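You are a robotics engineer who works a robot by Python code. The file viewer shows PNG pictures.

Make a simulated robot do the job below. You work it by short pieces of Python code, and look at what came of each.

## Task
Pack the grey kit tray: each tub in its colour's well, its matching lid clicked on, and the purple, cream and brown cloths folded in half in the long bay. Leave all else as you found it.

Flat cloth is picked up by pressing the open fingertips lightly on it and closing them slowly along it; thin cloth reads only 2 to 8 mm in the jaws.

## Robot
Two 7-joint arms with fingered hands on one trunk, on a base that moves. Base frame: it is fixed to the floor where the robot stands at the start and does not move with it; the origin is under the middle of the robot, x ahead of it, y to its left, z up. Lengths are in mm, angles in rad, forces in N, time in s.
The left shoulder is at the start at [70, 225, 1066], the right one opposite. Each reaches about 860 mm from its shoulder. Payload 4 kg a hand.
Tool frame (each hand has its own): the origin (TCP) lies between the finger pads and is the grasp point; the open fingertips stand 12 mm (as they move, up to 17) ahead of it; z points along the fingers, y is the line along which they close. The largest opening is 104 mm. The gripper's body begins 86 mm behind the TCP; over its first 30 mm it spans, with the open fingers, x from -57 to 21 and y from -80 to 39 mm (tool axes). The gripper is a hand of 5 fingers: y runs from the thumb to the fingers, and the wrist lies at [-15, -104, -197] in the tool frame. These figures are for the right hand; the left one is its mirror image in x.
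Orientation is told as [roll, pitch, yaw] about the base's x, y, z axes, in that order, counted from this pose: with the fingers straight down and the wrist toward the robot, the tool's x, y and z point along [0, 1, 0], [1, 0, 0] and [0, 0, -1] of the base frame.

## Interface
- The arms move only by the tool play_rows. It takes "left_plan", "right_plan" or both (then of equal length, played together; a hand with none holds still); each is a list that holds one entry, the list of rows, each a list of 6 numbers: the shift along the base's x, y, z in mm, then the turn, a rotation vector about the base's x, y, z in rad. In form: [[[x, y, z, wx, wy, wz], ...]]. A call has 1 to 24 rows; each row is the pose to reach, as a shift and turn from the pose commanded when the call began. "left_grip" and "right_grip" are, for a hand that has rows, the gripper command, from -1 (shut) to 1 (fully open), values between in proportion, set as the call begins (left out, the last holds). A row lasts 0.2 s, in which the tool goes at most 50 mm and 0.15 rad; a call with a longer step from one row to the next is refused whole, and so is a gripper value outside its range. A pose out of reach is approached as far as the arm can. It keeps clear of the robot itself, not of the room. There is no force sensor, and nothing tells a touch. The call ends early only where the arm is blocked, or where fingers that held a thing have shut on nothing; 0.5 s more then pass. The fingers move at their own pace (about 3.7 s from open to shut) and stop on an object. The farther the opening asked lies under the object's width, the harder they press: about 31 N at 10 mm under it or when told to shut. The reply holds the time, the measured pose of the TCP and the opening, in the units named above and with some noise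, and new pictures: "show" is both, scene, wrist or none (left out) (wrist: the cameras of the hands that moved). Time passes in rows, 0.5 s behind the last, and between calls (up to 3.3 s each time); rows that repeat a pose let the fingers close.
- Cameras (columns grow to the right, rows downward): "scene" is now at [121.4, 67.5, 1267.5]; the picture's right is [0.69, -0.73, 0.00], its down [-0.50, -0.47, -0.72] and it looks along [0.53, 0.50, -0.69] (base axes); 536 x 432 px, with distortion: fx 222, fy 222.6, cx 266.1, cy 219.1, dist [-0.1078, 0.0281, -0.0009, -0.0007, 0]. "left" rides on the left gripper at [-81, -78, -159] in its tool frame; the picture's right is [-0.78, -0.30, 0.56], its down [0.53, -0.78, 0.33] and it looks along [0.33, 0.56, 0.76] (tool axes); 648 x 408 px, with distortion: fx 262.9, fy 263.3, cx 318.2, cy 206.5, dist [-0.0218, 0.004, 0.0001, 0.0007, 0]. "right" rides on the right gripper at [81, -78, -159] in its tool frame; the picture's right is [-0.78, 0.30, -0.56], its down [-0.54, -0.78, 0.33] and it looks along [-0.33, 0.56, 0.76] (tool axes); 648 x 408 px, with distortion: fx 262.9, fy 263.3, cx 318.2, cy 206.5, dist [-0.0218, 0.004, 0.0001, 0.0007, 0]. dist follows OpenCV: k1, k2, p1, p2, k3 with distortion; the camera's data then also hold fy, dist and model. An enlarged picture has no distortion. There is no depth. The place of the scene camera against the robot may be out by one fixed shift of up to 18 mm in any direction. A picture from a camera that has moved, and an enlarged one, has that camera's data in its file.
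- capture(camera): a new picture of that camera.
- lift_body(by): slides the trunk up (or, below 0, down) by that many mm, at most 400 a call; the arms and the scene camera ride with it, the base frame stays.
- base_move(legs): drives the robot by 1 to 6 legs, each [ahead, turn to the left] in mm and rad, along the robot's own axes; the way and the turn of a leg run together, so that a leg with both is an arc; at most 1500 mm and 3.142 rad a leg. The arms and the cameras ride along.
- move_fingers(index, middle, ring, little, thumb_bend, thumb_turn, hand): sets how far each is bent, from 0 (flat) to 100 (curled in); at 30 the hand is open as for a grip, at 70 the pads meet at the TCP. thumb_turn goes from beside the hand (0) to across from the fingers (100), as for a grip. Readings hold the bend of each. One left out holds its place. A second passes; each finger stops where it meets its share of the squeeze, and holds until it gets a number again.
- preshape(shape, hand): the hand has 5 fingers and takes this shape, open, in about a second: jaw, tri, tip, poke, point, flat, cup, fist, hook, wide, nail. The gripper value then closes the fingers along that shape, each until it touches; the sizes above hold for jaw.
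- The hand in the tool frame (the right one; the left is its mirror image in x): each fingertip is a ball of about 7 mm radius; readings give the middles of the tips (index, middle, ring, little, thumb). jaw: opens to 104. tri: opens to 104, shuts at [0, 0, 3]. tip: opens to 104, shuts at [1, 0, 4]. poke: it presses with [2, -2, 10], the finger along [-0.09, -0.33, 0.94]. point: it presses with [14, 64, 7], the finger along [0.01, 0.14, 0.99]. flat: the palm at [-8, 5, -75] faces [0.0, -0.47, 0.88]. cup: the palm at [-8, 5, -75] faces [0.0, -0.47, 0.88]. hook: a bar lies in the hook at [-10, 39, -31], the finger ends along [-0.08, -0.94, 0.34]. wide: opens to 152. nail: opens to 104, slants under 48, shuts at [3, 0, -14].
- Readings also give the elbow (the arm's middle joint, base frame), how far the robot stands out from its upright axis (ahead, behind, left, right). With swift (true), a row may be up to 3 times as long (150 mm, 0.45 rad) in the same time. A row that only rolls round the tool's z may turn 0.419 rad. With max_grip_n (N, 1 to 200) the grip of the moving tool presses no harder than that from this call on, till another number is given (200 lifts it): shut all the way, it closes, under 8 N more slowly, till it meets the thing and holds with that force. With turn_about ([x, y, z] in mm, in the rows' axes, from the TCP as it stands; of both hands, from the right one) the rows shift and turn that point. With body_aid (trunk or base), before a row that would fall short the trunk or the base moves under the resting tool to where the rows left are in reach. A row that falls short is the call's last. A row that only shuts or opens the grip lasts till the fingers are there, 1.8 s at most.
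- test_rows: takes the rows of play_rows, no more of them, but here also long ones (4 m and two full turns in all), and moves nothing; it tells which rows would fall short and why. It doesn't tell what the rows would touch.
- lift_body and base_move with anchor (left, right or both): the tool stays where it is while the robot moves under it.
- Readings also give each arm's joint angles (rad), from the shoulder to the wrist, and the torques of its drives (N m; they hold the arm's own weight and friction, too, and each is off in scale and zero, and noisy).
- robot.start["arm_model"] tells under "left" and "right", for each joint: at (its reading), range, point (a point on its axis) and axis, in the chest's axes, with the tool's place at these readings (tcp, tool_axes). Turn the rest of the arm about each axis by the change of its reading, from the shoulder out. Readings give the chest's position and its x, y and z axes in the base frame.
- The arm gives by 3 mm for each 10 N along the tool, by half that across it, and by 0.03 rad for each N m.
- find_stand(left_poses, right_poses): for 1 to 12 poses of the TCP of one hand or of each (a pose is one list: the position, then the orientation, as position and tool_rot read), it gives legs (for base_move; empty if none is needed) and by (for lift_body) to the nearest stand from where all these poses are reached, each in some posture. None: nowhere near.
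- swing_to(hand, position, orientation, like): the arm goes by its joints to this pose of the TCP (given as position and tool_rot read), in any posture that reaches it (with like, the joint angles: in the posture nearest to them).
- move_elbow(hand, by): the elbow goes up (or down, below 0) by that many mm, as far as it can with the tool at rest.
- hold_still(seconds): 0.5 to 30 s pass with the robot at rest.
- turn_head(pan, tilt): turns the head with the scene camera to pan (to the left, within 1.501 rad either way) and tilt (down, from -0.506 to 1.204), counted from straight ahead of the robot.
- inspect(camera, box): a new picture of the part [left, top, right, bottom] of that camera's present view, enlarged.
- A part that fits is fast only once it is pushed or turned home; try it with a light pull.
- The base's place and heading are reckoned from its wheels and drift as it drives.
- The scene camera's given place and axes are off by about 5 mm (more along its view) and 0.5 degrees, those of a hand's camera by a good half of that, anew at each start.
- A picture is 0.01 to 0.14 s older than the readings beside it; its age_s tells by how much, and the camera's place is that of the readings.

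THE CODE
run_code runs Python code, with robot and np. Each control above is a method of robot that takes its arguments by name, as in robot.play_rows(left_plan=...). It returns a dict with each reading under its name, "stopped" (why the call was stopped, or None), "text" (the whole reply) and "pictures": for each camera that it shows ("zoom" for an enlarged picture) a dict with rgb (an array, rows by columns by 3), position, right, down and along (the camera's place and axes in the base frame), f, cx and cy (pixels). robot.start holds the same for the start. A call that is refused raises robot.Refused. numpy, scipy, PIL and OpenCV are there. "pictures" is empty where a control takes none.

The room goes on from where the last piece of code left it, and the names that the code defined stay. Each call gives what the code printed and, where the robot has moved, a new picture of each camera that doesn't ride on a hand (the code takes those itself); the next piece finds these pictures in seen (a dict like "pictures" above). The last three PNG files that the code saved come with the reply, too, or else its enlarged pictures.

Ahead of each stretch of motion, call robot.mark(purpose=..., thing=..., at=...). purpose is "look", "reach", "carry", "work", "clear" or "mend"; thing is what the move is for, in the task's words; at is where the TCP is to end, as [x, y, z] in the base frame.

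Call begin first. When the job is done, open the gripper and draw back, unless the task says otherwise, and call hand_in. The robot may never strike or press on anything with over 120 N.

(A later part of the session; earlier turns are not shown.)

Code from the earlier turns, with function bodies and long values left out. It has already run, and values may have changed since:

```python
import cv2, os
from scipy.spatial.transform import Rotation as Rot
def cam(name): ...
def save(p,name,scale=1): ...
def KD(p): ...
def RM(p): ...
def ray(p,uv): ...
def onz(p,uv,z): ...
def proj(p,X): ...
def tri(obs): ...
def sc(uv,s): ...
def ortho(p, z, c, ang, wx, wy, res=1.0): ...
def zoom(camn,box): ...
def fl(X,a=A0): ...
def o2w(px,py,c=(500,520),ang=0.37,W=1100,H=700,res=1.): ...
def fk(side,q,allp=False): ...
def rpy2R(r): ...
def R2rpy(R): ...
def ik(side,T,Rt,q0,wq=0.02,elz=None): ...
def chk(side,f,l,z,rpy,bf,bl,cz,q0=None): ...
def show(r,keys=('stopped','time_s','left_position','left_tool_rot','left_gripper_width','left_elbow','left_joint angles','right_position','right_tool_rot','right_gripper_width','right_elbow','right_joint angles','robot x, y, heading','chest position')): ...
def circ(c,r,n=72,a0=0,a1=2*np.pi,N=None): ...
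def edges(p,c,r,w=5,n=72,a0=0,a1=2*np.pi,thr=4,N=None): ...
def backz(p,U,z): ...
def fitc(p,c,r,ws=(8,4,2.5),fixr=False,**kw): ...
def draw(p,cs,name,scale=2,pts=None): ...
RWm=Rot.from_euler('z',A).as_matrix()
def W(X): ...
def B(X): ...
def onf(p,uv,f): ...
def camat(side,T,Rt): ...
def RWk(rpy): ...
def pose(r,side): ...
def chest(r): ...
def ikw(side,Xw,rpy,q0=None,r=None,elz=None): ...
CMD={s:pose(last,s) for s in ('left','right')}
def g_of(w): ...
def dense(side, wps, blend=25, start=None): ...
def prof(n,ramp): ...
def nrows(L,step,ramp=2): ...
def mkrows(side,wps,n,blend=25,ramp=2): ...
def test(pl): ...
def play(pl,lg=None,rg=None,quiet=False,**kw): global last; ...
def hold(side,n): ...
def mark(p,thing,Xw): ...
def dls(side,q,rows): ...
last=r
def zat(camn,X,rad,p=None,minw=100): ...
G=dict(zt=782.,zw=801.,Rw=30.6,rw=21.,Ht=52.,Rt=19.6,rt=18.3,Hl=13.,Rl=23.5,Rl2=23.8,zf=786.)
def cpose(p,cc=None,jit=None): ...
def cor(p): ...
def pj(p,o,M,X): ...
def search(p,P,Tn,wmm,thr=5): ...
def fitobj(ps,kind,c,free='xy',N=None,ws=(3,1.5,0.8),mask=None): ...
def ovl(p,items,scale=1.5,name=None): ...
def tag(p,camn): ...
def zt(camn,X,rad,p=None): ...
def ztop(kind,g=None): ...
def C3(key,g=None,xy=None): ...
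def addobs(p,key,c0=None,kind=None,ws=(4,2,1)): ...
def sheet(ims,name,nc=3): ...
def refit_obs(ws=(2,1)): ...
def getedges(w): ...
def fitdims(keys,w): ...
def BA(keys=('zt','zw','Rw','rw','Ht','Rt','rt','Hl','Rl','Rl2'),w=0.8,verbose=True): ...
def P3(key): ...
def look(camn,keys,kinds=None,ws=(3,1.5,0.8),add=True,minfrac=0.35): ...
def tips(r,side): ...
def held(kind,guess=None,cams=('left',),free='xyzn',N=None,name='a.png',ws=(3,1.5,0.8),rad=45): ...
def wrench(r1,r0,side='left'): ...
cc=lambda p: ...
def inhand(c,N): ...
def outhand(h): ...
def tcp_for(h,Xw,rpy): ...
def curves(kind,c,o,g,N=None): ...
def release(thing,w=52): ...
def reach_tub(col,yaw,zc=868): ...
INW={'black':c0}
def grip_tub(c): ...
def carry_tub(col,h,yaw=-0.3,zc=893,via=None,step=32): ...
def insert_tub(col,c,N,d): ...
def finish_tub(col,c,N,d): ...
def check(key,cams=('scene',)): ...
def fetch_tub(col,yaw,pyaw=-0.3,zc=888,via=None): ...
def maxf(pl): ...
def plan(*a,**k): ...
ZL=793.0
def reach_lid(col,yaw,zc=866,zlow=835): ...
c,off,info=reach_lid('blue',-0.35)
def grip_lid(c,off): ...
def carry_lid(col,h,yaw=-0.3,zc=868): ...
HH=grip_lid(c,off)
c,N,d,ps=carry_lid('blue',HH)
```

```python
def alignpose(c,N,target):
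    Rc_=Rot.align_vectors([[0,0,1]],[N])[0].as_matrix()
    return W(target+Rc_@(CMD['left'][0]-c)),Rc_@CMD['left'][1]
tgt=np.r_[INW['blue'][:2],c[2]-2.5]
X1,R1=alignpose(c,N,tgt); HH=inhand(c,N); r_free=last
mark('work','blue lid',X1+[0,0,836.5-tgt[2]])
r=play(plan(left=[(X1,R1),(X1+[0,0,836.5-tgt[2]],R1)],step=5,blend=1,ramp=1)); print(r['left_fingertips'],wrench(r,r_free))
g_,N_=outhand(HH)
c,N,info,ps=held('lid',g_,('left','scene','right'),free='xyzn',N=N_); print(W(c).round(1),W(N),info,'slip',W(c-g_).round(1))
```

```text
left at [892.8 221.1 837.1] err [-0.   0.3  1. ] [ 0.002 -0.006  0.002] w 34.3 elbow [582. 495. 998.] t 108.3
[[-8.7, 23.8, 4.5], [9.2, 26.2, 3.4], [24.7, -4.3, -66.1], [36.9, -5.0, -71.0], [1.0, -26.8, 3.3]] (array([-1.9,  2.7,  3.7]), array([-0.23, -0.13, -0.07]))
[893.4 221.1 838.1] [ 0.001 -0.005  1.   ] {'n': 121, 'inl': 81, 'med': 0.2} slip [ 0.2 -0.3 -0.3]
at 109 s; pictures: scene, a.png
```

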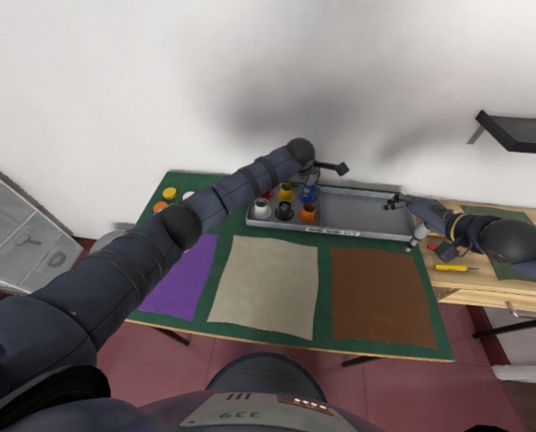

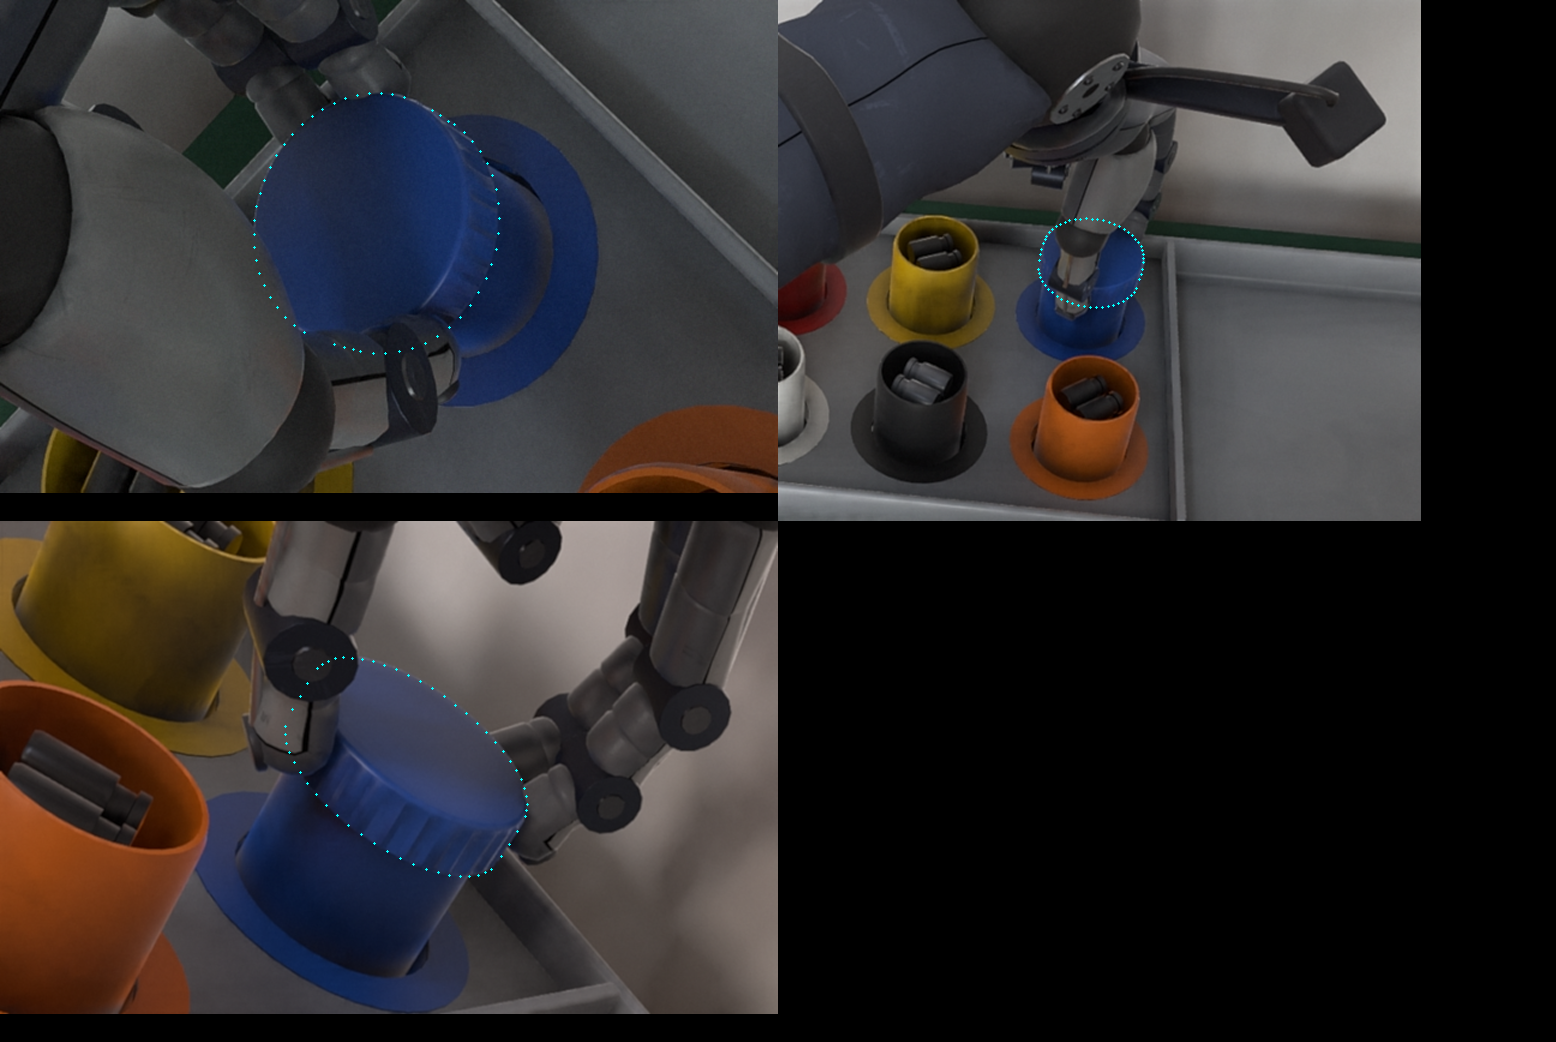

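```python
now=W(CMD['left'][0]); z_touch=now[2]
r=play(plan(left=[(now+[0,0,-8],None)],step=3,ramp=1)); print(r['left_fingertips'],wrench(r,r_free))
c,N,info,ps=held('lid',c-[0,0,1],('left','scene','right'),free='xyzn'); print(W(c).round(1),W(N),info,'lid-tcp',W(c-pose(last,'left')[0]).round(1))
```

```text
left at [892.9 221.1 835.1] err [0.1 0.2 7. ] [-0.002 -0.005  0.002] w 34.0 elbow [580. 494. 997.] t 109.6
[[-8.7, 23.8, 4.5], [7.9, 25.8, 3.8], [24.7, -4.3, -66.1], [36.9, -5.0, -71.0], [2.3, -27.5, 3.3]] (array([ 6.4, -0.6, 13.7]), array([ 0.72,  1.52, -0.14]))
[893.6 221.3 837. ] [-0.002 -0.006  1.   ] {'n': 124, 'inl': 93, 'med': 0.17} lid-tcp [0.6 0.2 1.9]
at 110 s; pictures: scene, a.png
```

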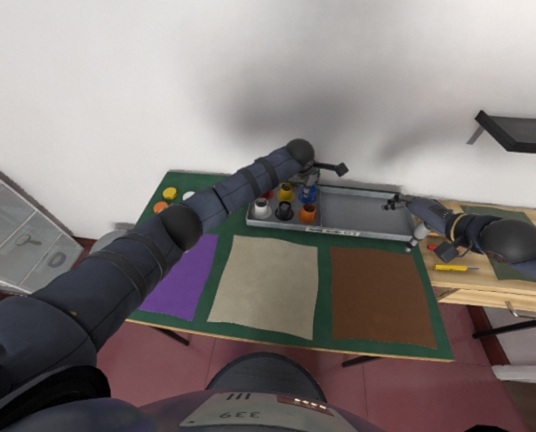

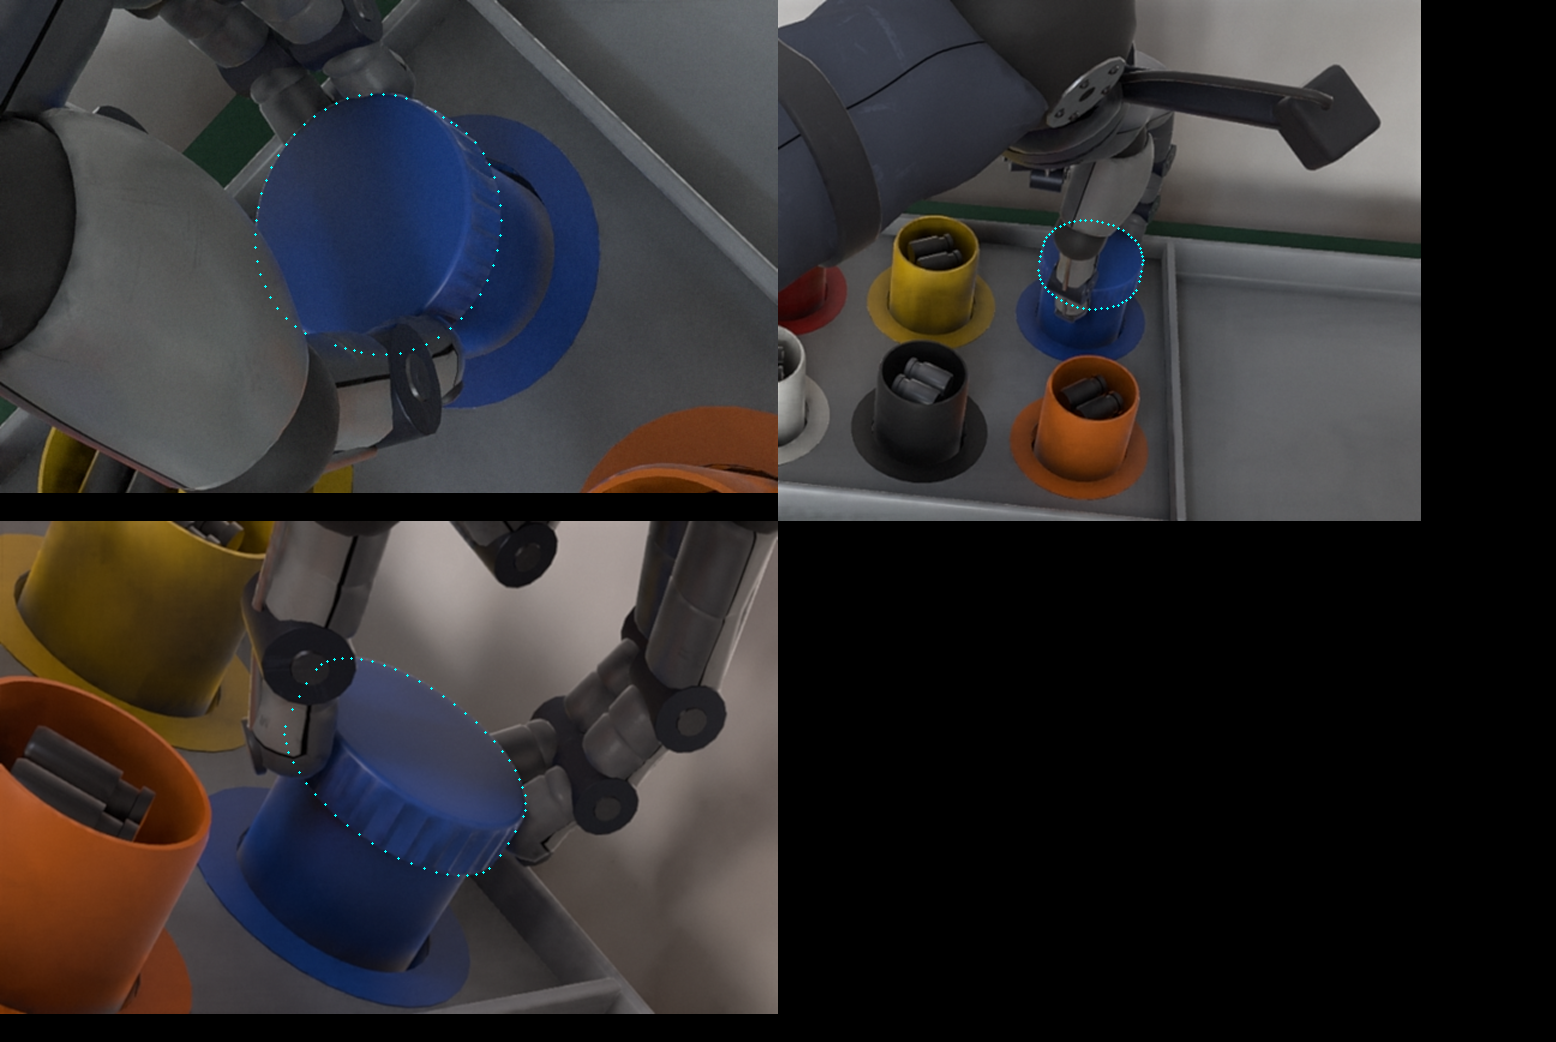

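```python
now=W(CMD['left'][0])
r=play(plan(left=[(now+[0,0,-4],None)],step=3,ramp=1)); print(r['left_fingertips'],wrench(r,r_free))
c,N,info,ps0=held('lid',c,('left','scene','right'),free='xyzn',name='b.png'); print(W(c).round(1),W(N),info,'lid-tcp',W(c-pose(last,'left')[0]).round(1))
HH=inhand(c,N); zs_=W(pose(last,'left')[0])[2]; now=W(CMD['left'][0])
r=play(plan(left=[([now[0],now[1],zs_+1+10],None)],step=7,ramp=1)); print(r['left_fingertips'],wrench(r,r_free))
g_,N_=outhand(HH)
c,N,info,ps=held('lid',g_,('left','scene','right'),free='xyzn',rad=55); print(W(c).round(1),W(N),info,'lid-tcp',W(c-pose(last,'left')[0]).round(1))
```

```text
left at [893.3 220.8 834.5] err [ 0.4  0.  10.4] [-0.003 -0.009  0.   ] w 34.3 elbow [580. 493. 996.] t 110.4
[[-8.7, 23.8, 4.5], [7.8, 25.6, 3.1], [24.7, -4.3, -66.1], [36.9, -5.0, -71.0], [1.7, -27.3, 2.9]] (array([ 5.8,  1.4, 19.3]), array([ 0.58,  1.71, -0.18]))
[893.5 221.1 836.9] [-0.001 -0.009  1.   ] {'n': 121, 'inl': 94, 'med': 0.16} lid-tcp [0.3 0.3 2.4]
left at [892.9 221.6 845.2] err [ 0.1  0.8 -0.3] [0.001 0.003 0.002] w 34.3 elbow [ 583.  494. 1001.] t 111.8
[[-6.9, 24.9, 3.6], [7.8, 25.6, 3.1], [24.7, -4.3, -66.1], [36.9, -5.0, -71.0], [-3.6, -28.2, 2.8]] (array([-4.2,  2.1, -0.7]), array([-0.28, -0.99,  0.25]))
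[892.2 220.4 846.6] [0.008 0.008 1.   ] {'n': 115, 'inl': 81, 'med': 0.19} lid-tcp [-0.8 -1.2  1.4]
at 112 s; pictures: scene, b.png, a.png
```

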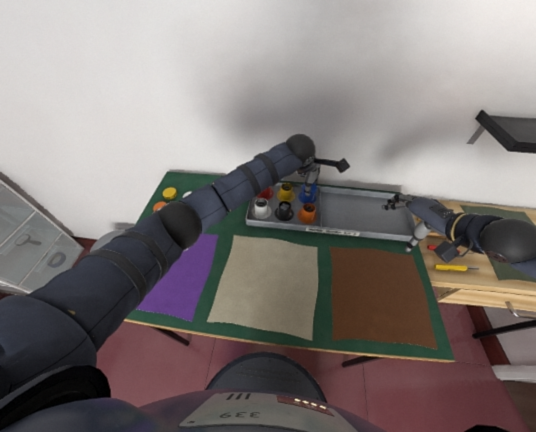

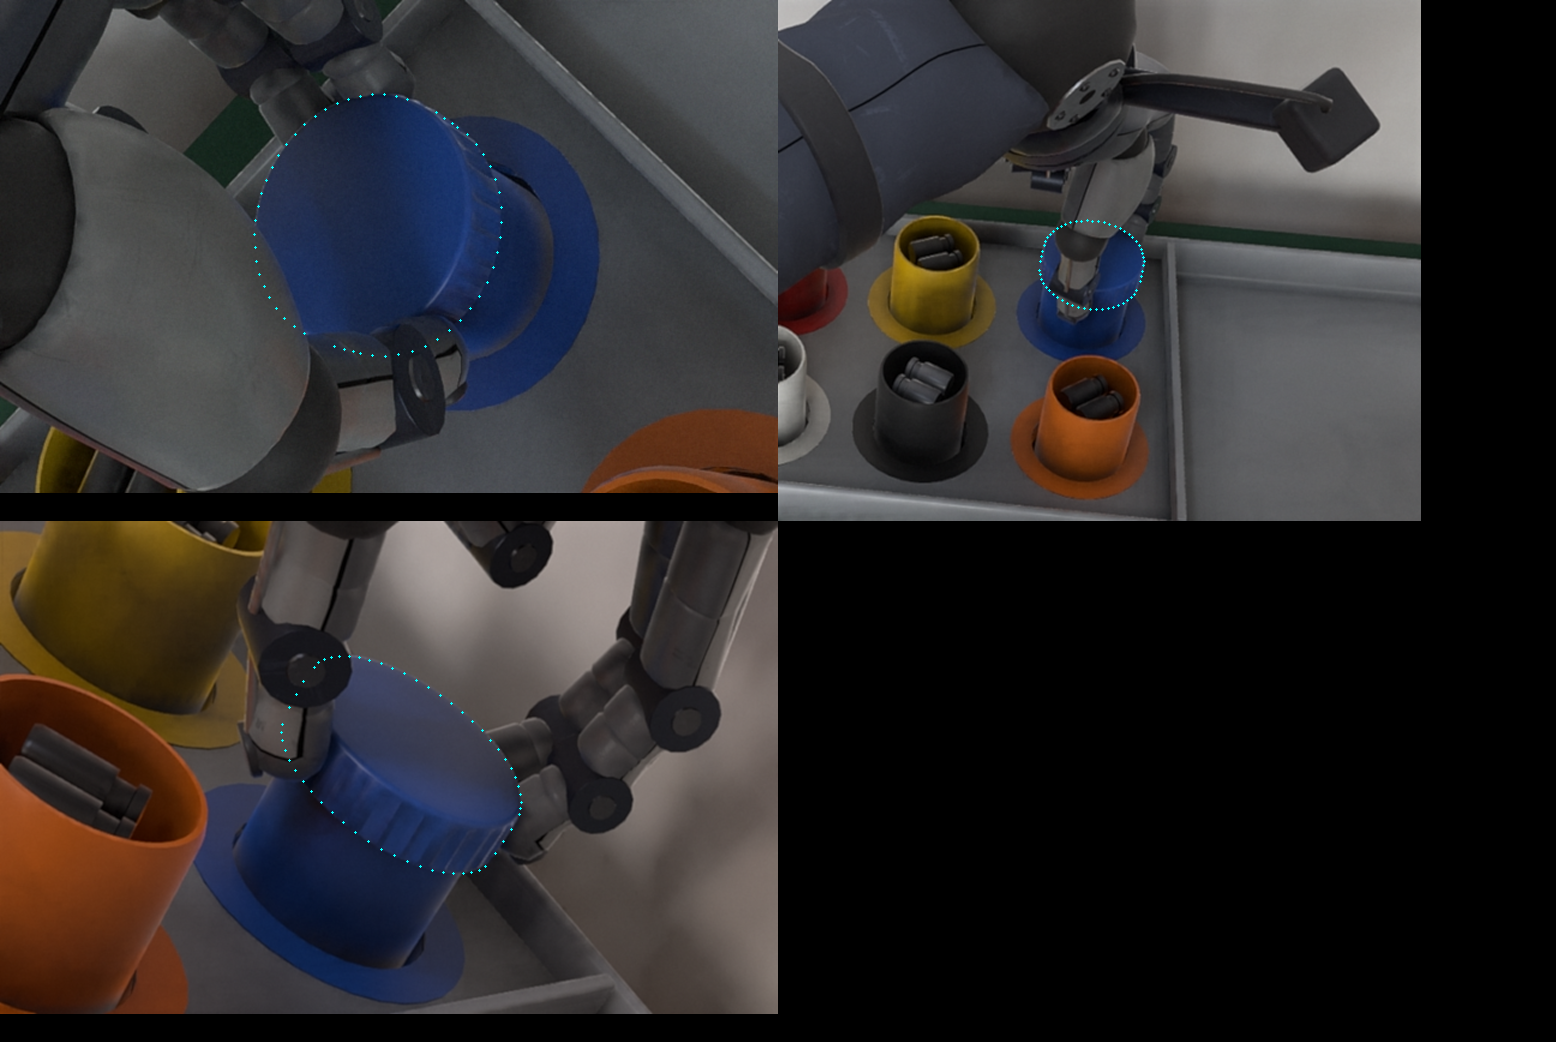

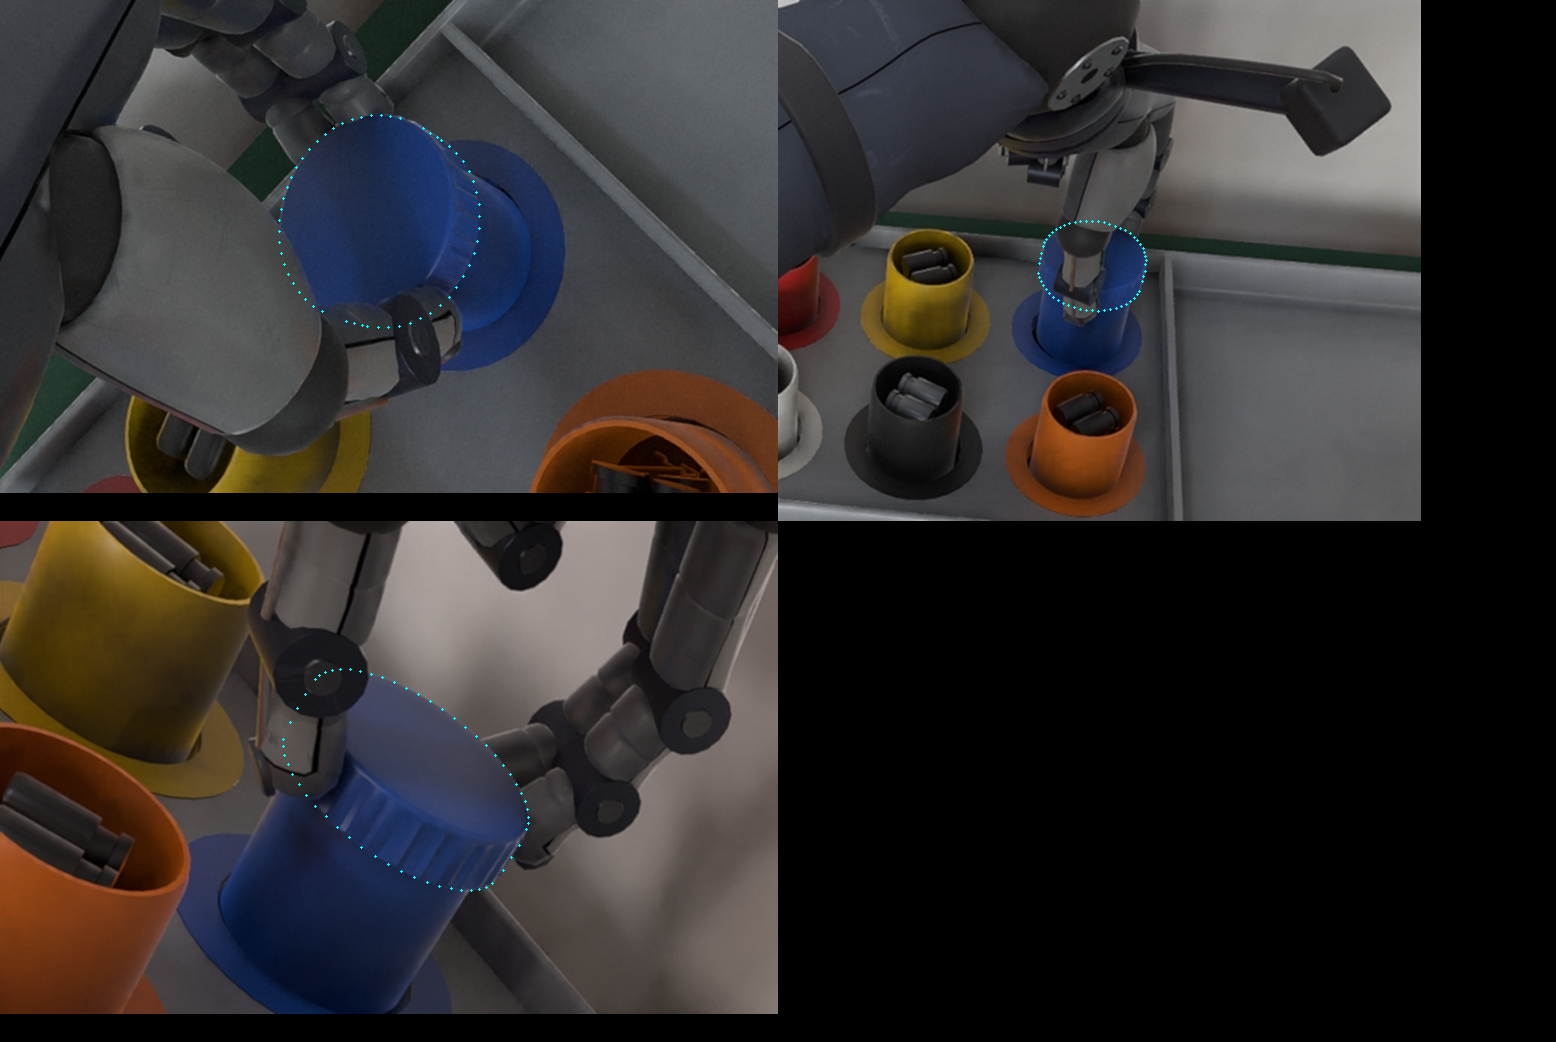

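```python
def foot(col,cams=('left','right','scene'),name='a.png',c=None):
    ims=[]
    for cn in cams:
        p=zt(cn,C3(('well',col))+[0,0,6],27); im=p['rgb'].astype(float); im=(255*(im/np.percentile(im,98)).clip(0,1)**0.7).astype(np.uint8)
        q=dict(p); q['rgb']=im; ims.append(cv2.resize(im,None,fx=1.3,fy=1.3,interpolation=cv2.INTER_CUBIC))
    sheet(ims,name,2)
foot('blue')
```

```text
at 112 s; pictures: a.png
```

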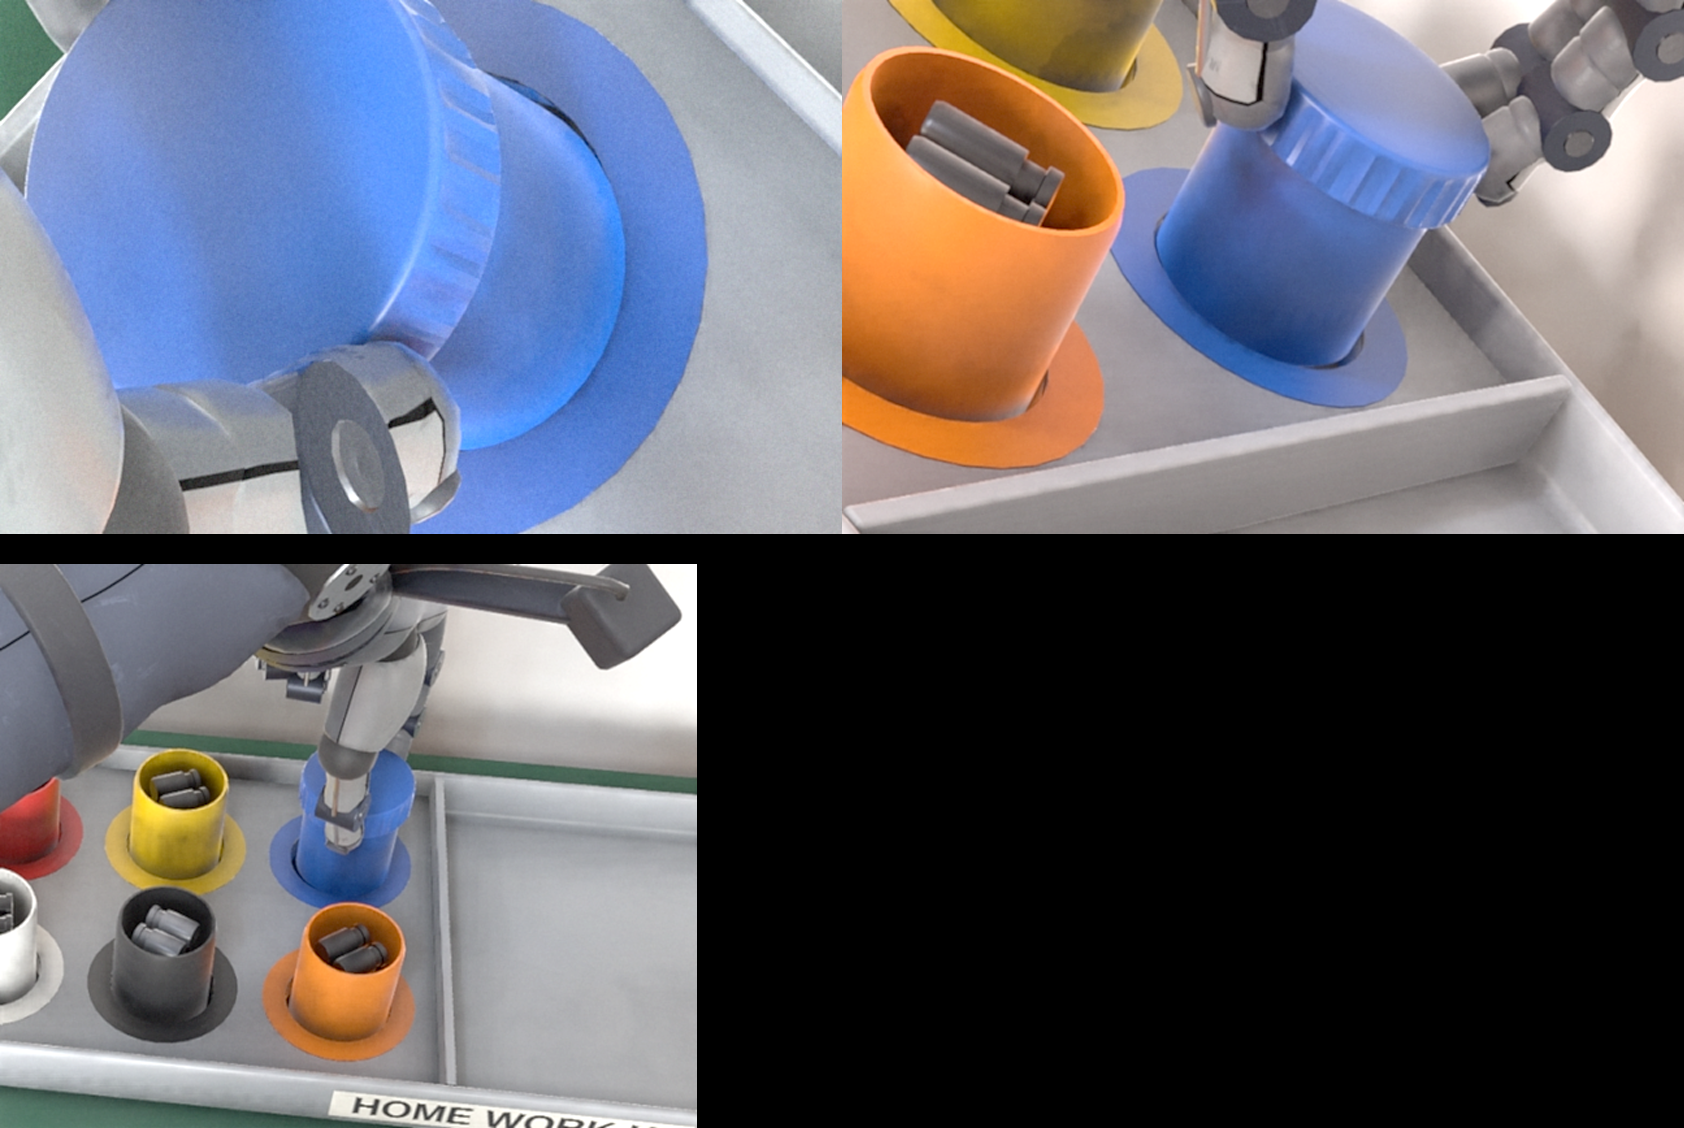

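```python
now=W(CMD['left'][0]); w_=P3(('well','blue')); d=w_-W(c); HH=inhand(c,N)
r=play(plan(left=[(now+[d[0],d[1],4],None)],step=7,ramp=1)); print(r['left_fingertips'])
g_,N_=outhand(HH)
c,N,info,ps=held('lid',g_,('left','scene','right'),free='xyzn',rad=55,name='b.png'); print(W(c).round(1),W(N),info,'lid-tcp',W(c-pose(last,'left')[0]).round(1))
foot('blue')
```

```text
left at [894.3 221.4 849.4] err [ 0.   0.  -0.1] [0.001 0.003 0.002] w 34.0 elbow [ 584.  494. 1003.] t 112.4
[[-8.4, 25.4, 4.2], [7.5, 25.3, 4.1], [24.7, -4.3, -66.1], [36.9, -5.0, -71.0], [0.2, -26.8, 2.6]]
[894.2 221.4 851. ] [0.02  0.026 0.999] {'n': 117, 'inl': 86, 'med': 0.16} lid-tcp [-0.1  0.   1.6]
at 112 s; pictures: scene, b.png, a.png
```

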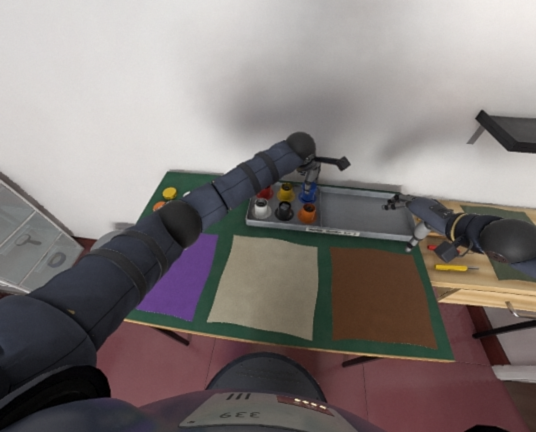

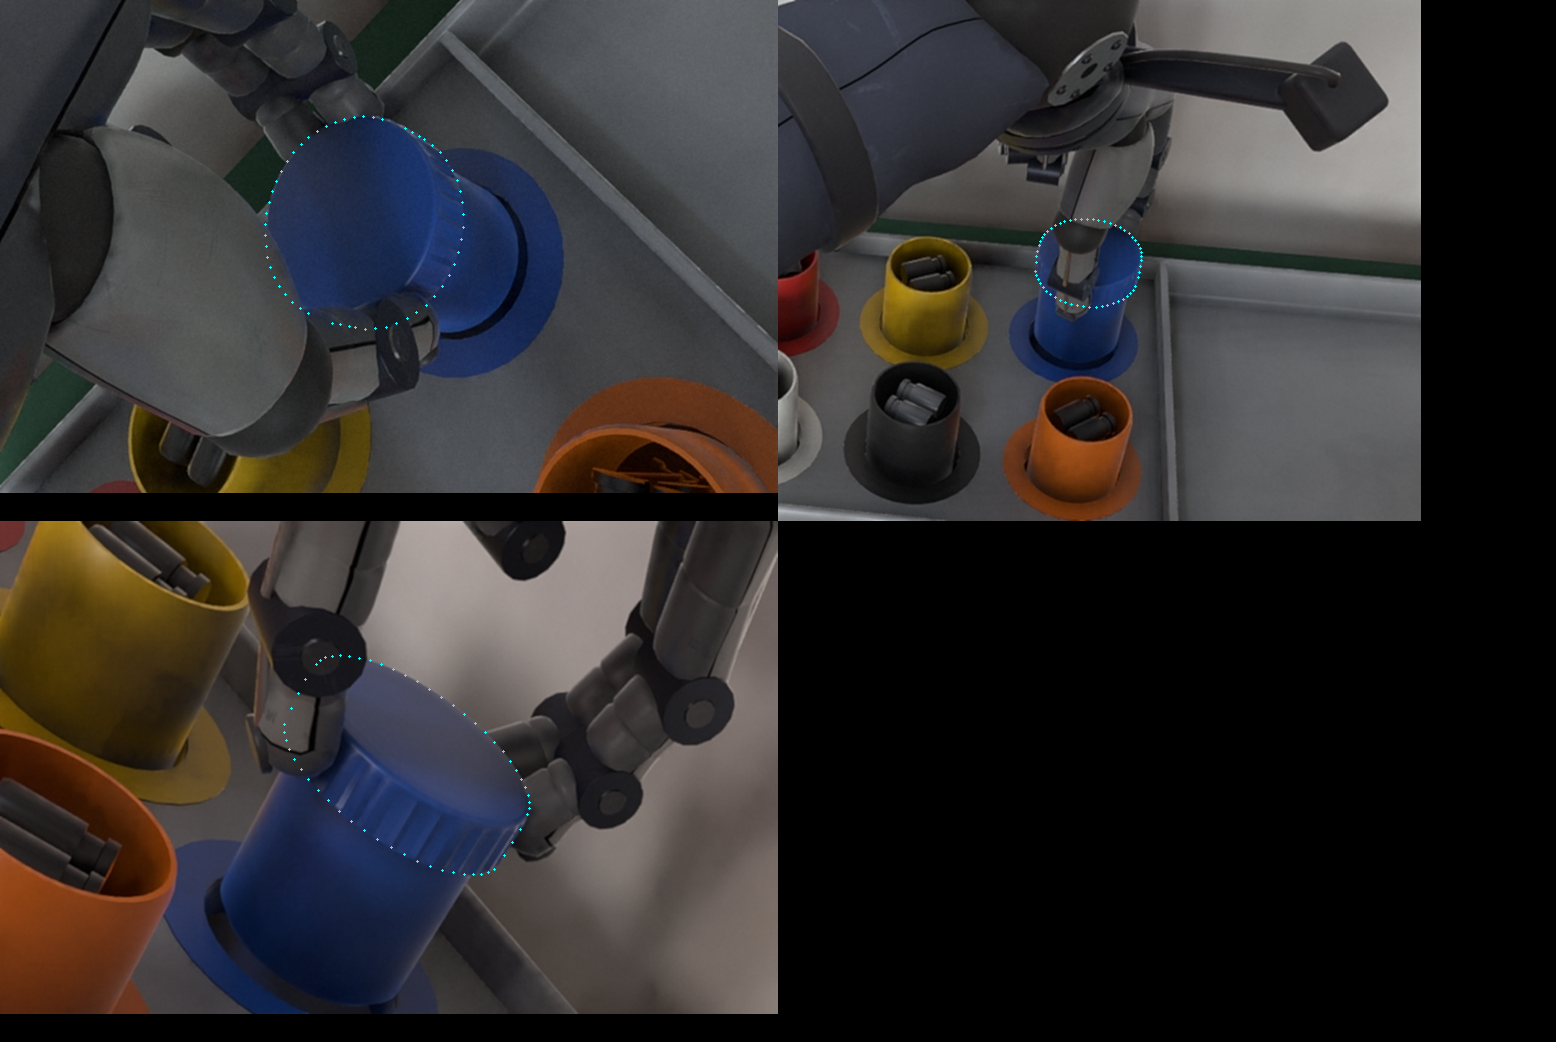

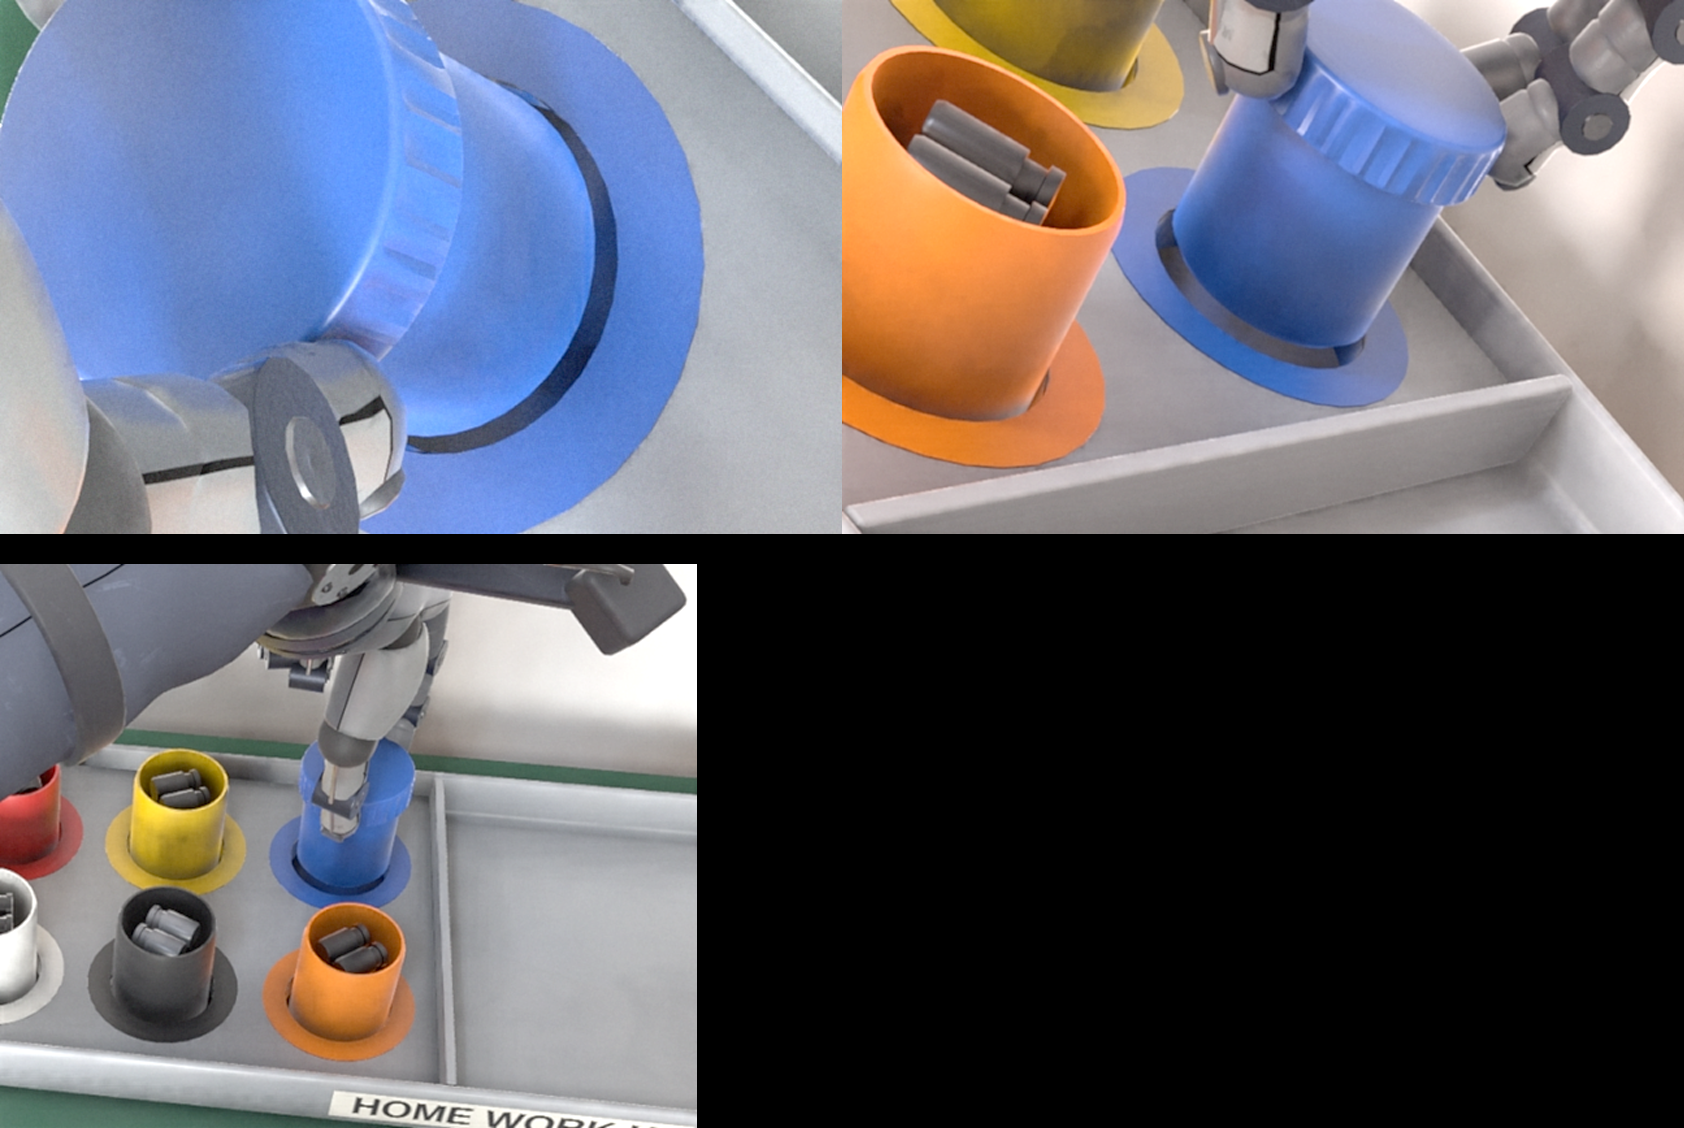

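```python
_curves1=curves
def curves(kind,c,o,g,N=None):
    if kind!='lidtub': return _curves1(kind,c,o,g,N)
    ez=np.array([0,0,1.]) if N is None else N/np.linalg.norm(N)
    P1,T1=_curves1('lid',c,o,g,N); P2,T2=_curves1('tub',c-ez*2.3,o,g,N)
    k=np.r_[40:52,56:62,66:72]
    return np.r_[P1,P2[k]],np.r_[T1,T2[k]]
def hanging(col,guess,N):
    ps=[zt(cn,guess-[0,0,24],48) for cn in ('left','scene','right')]
    c,N,info=fitobj(ps,'lidtub',guess,free='xyzn',N=N); 
    p=ps[0]; ims=[ovl(p,[('lidtub',c,N)],1.0) for p in ps]
    d=P3(('well',col))-W(c-N*51.0); print('hang',W(c).round(1),W(N),info,'foot to well',d.round(1))
    return c,N,d,ps,ims
def setback(col,c,N,d):
    h=inhand(c,N); tgt=np.r_[C3(('well',col))[:2],c[2]-2.0]
    X1,R1=alignpose(c,N,tgt)
    mark('carry',col+' tub',X1+[0,0,836.4-tgt[2]])
    r=play(plan(left=[(X1,R1),(X1+[0,0,836.4-tgt[2]],R1)],step=5,blend=0.5,ramp=1)); print(r['left_fingertips'])
    g_,N_=outhand(h); c,N,info,ps=held('lid',g_,('left','scene','right'),free='xyzn',N=N_,name='b.png'); print('set back',W(c).round(1),W(N),info)
    return c,N
c,N,d,ps,ims=hanging('blue',c,N); sheet(ims,'a.png',2)
c,N=setback('blue',c,N,d)
```

```text
hang [894.1 221.3 851.1] [0.027 0.027 0.999] {'n': 188, 'inl': 141, 'med': 0.15} foot to well [ 0.9  1.  -3.8]
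left at [893.9 221.4 835.8] err [0.1 0.5 1. ] [-0.001 -0.     0.003] w 34.0 elbow [581. 493. 997.] t 114.1
[[-8.4, 25.4, 4.2], [7.5, 25.3, 4.1], [24.7, -4.3, -66.1], [36.9, -5.0, -71.0], [0.2, -26.8, 2.6]]
set back [893.8 221.4 837.4] [-0.009 -0.     1.   ] {'n': 120, 'inl': 86, 'med': 0.15}
at 114 s; pictures: scene, a.png, b.png
```

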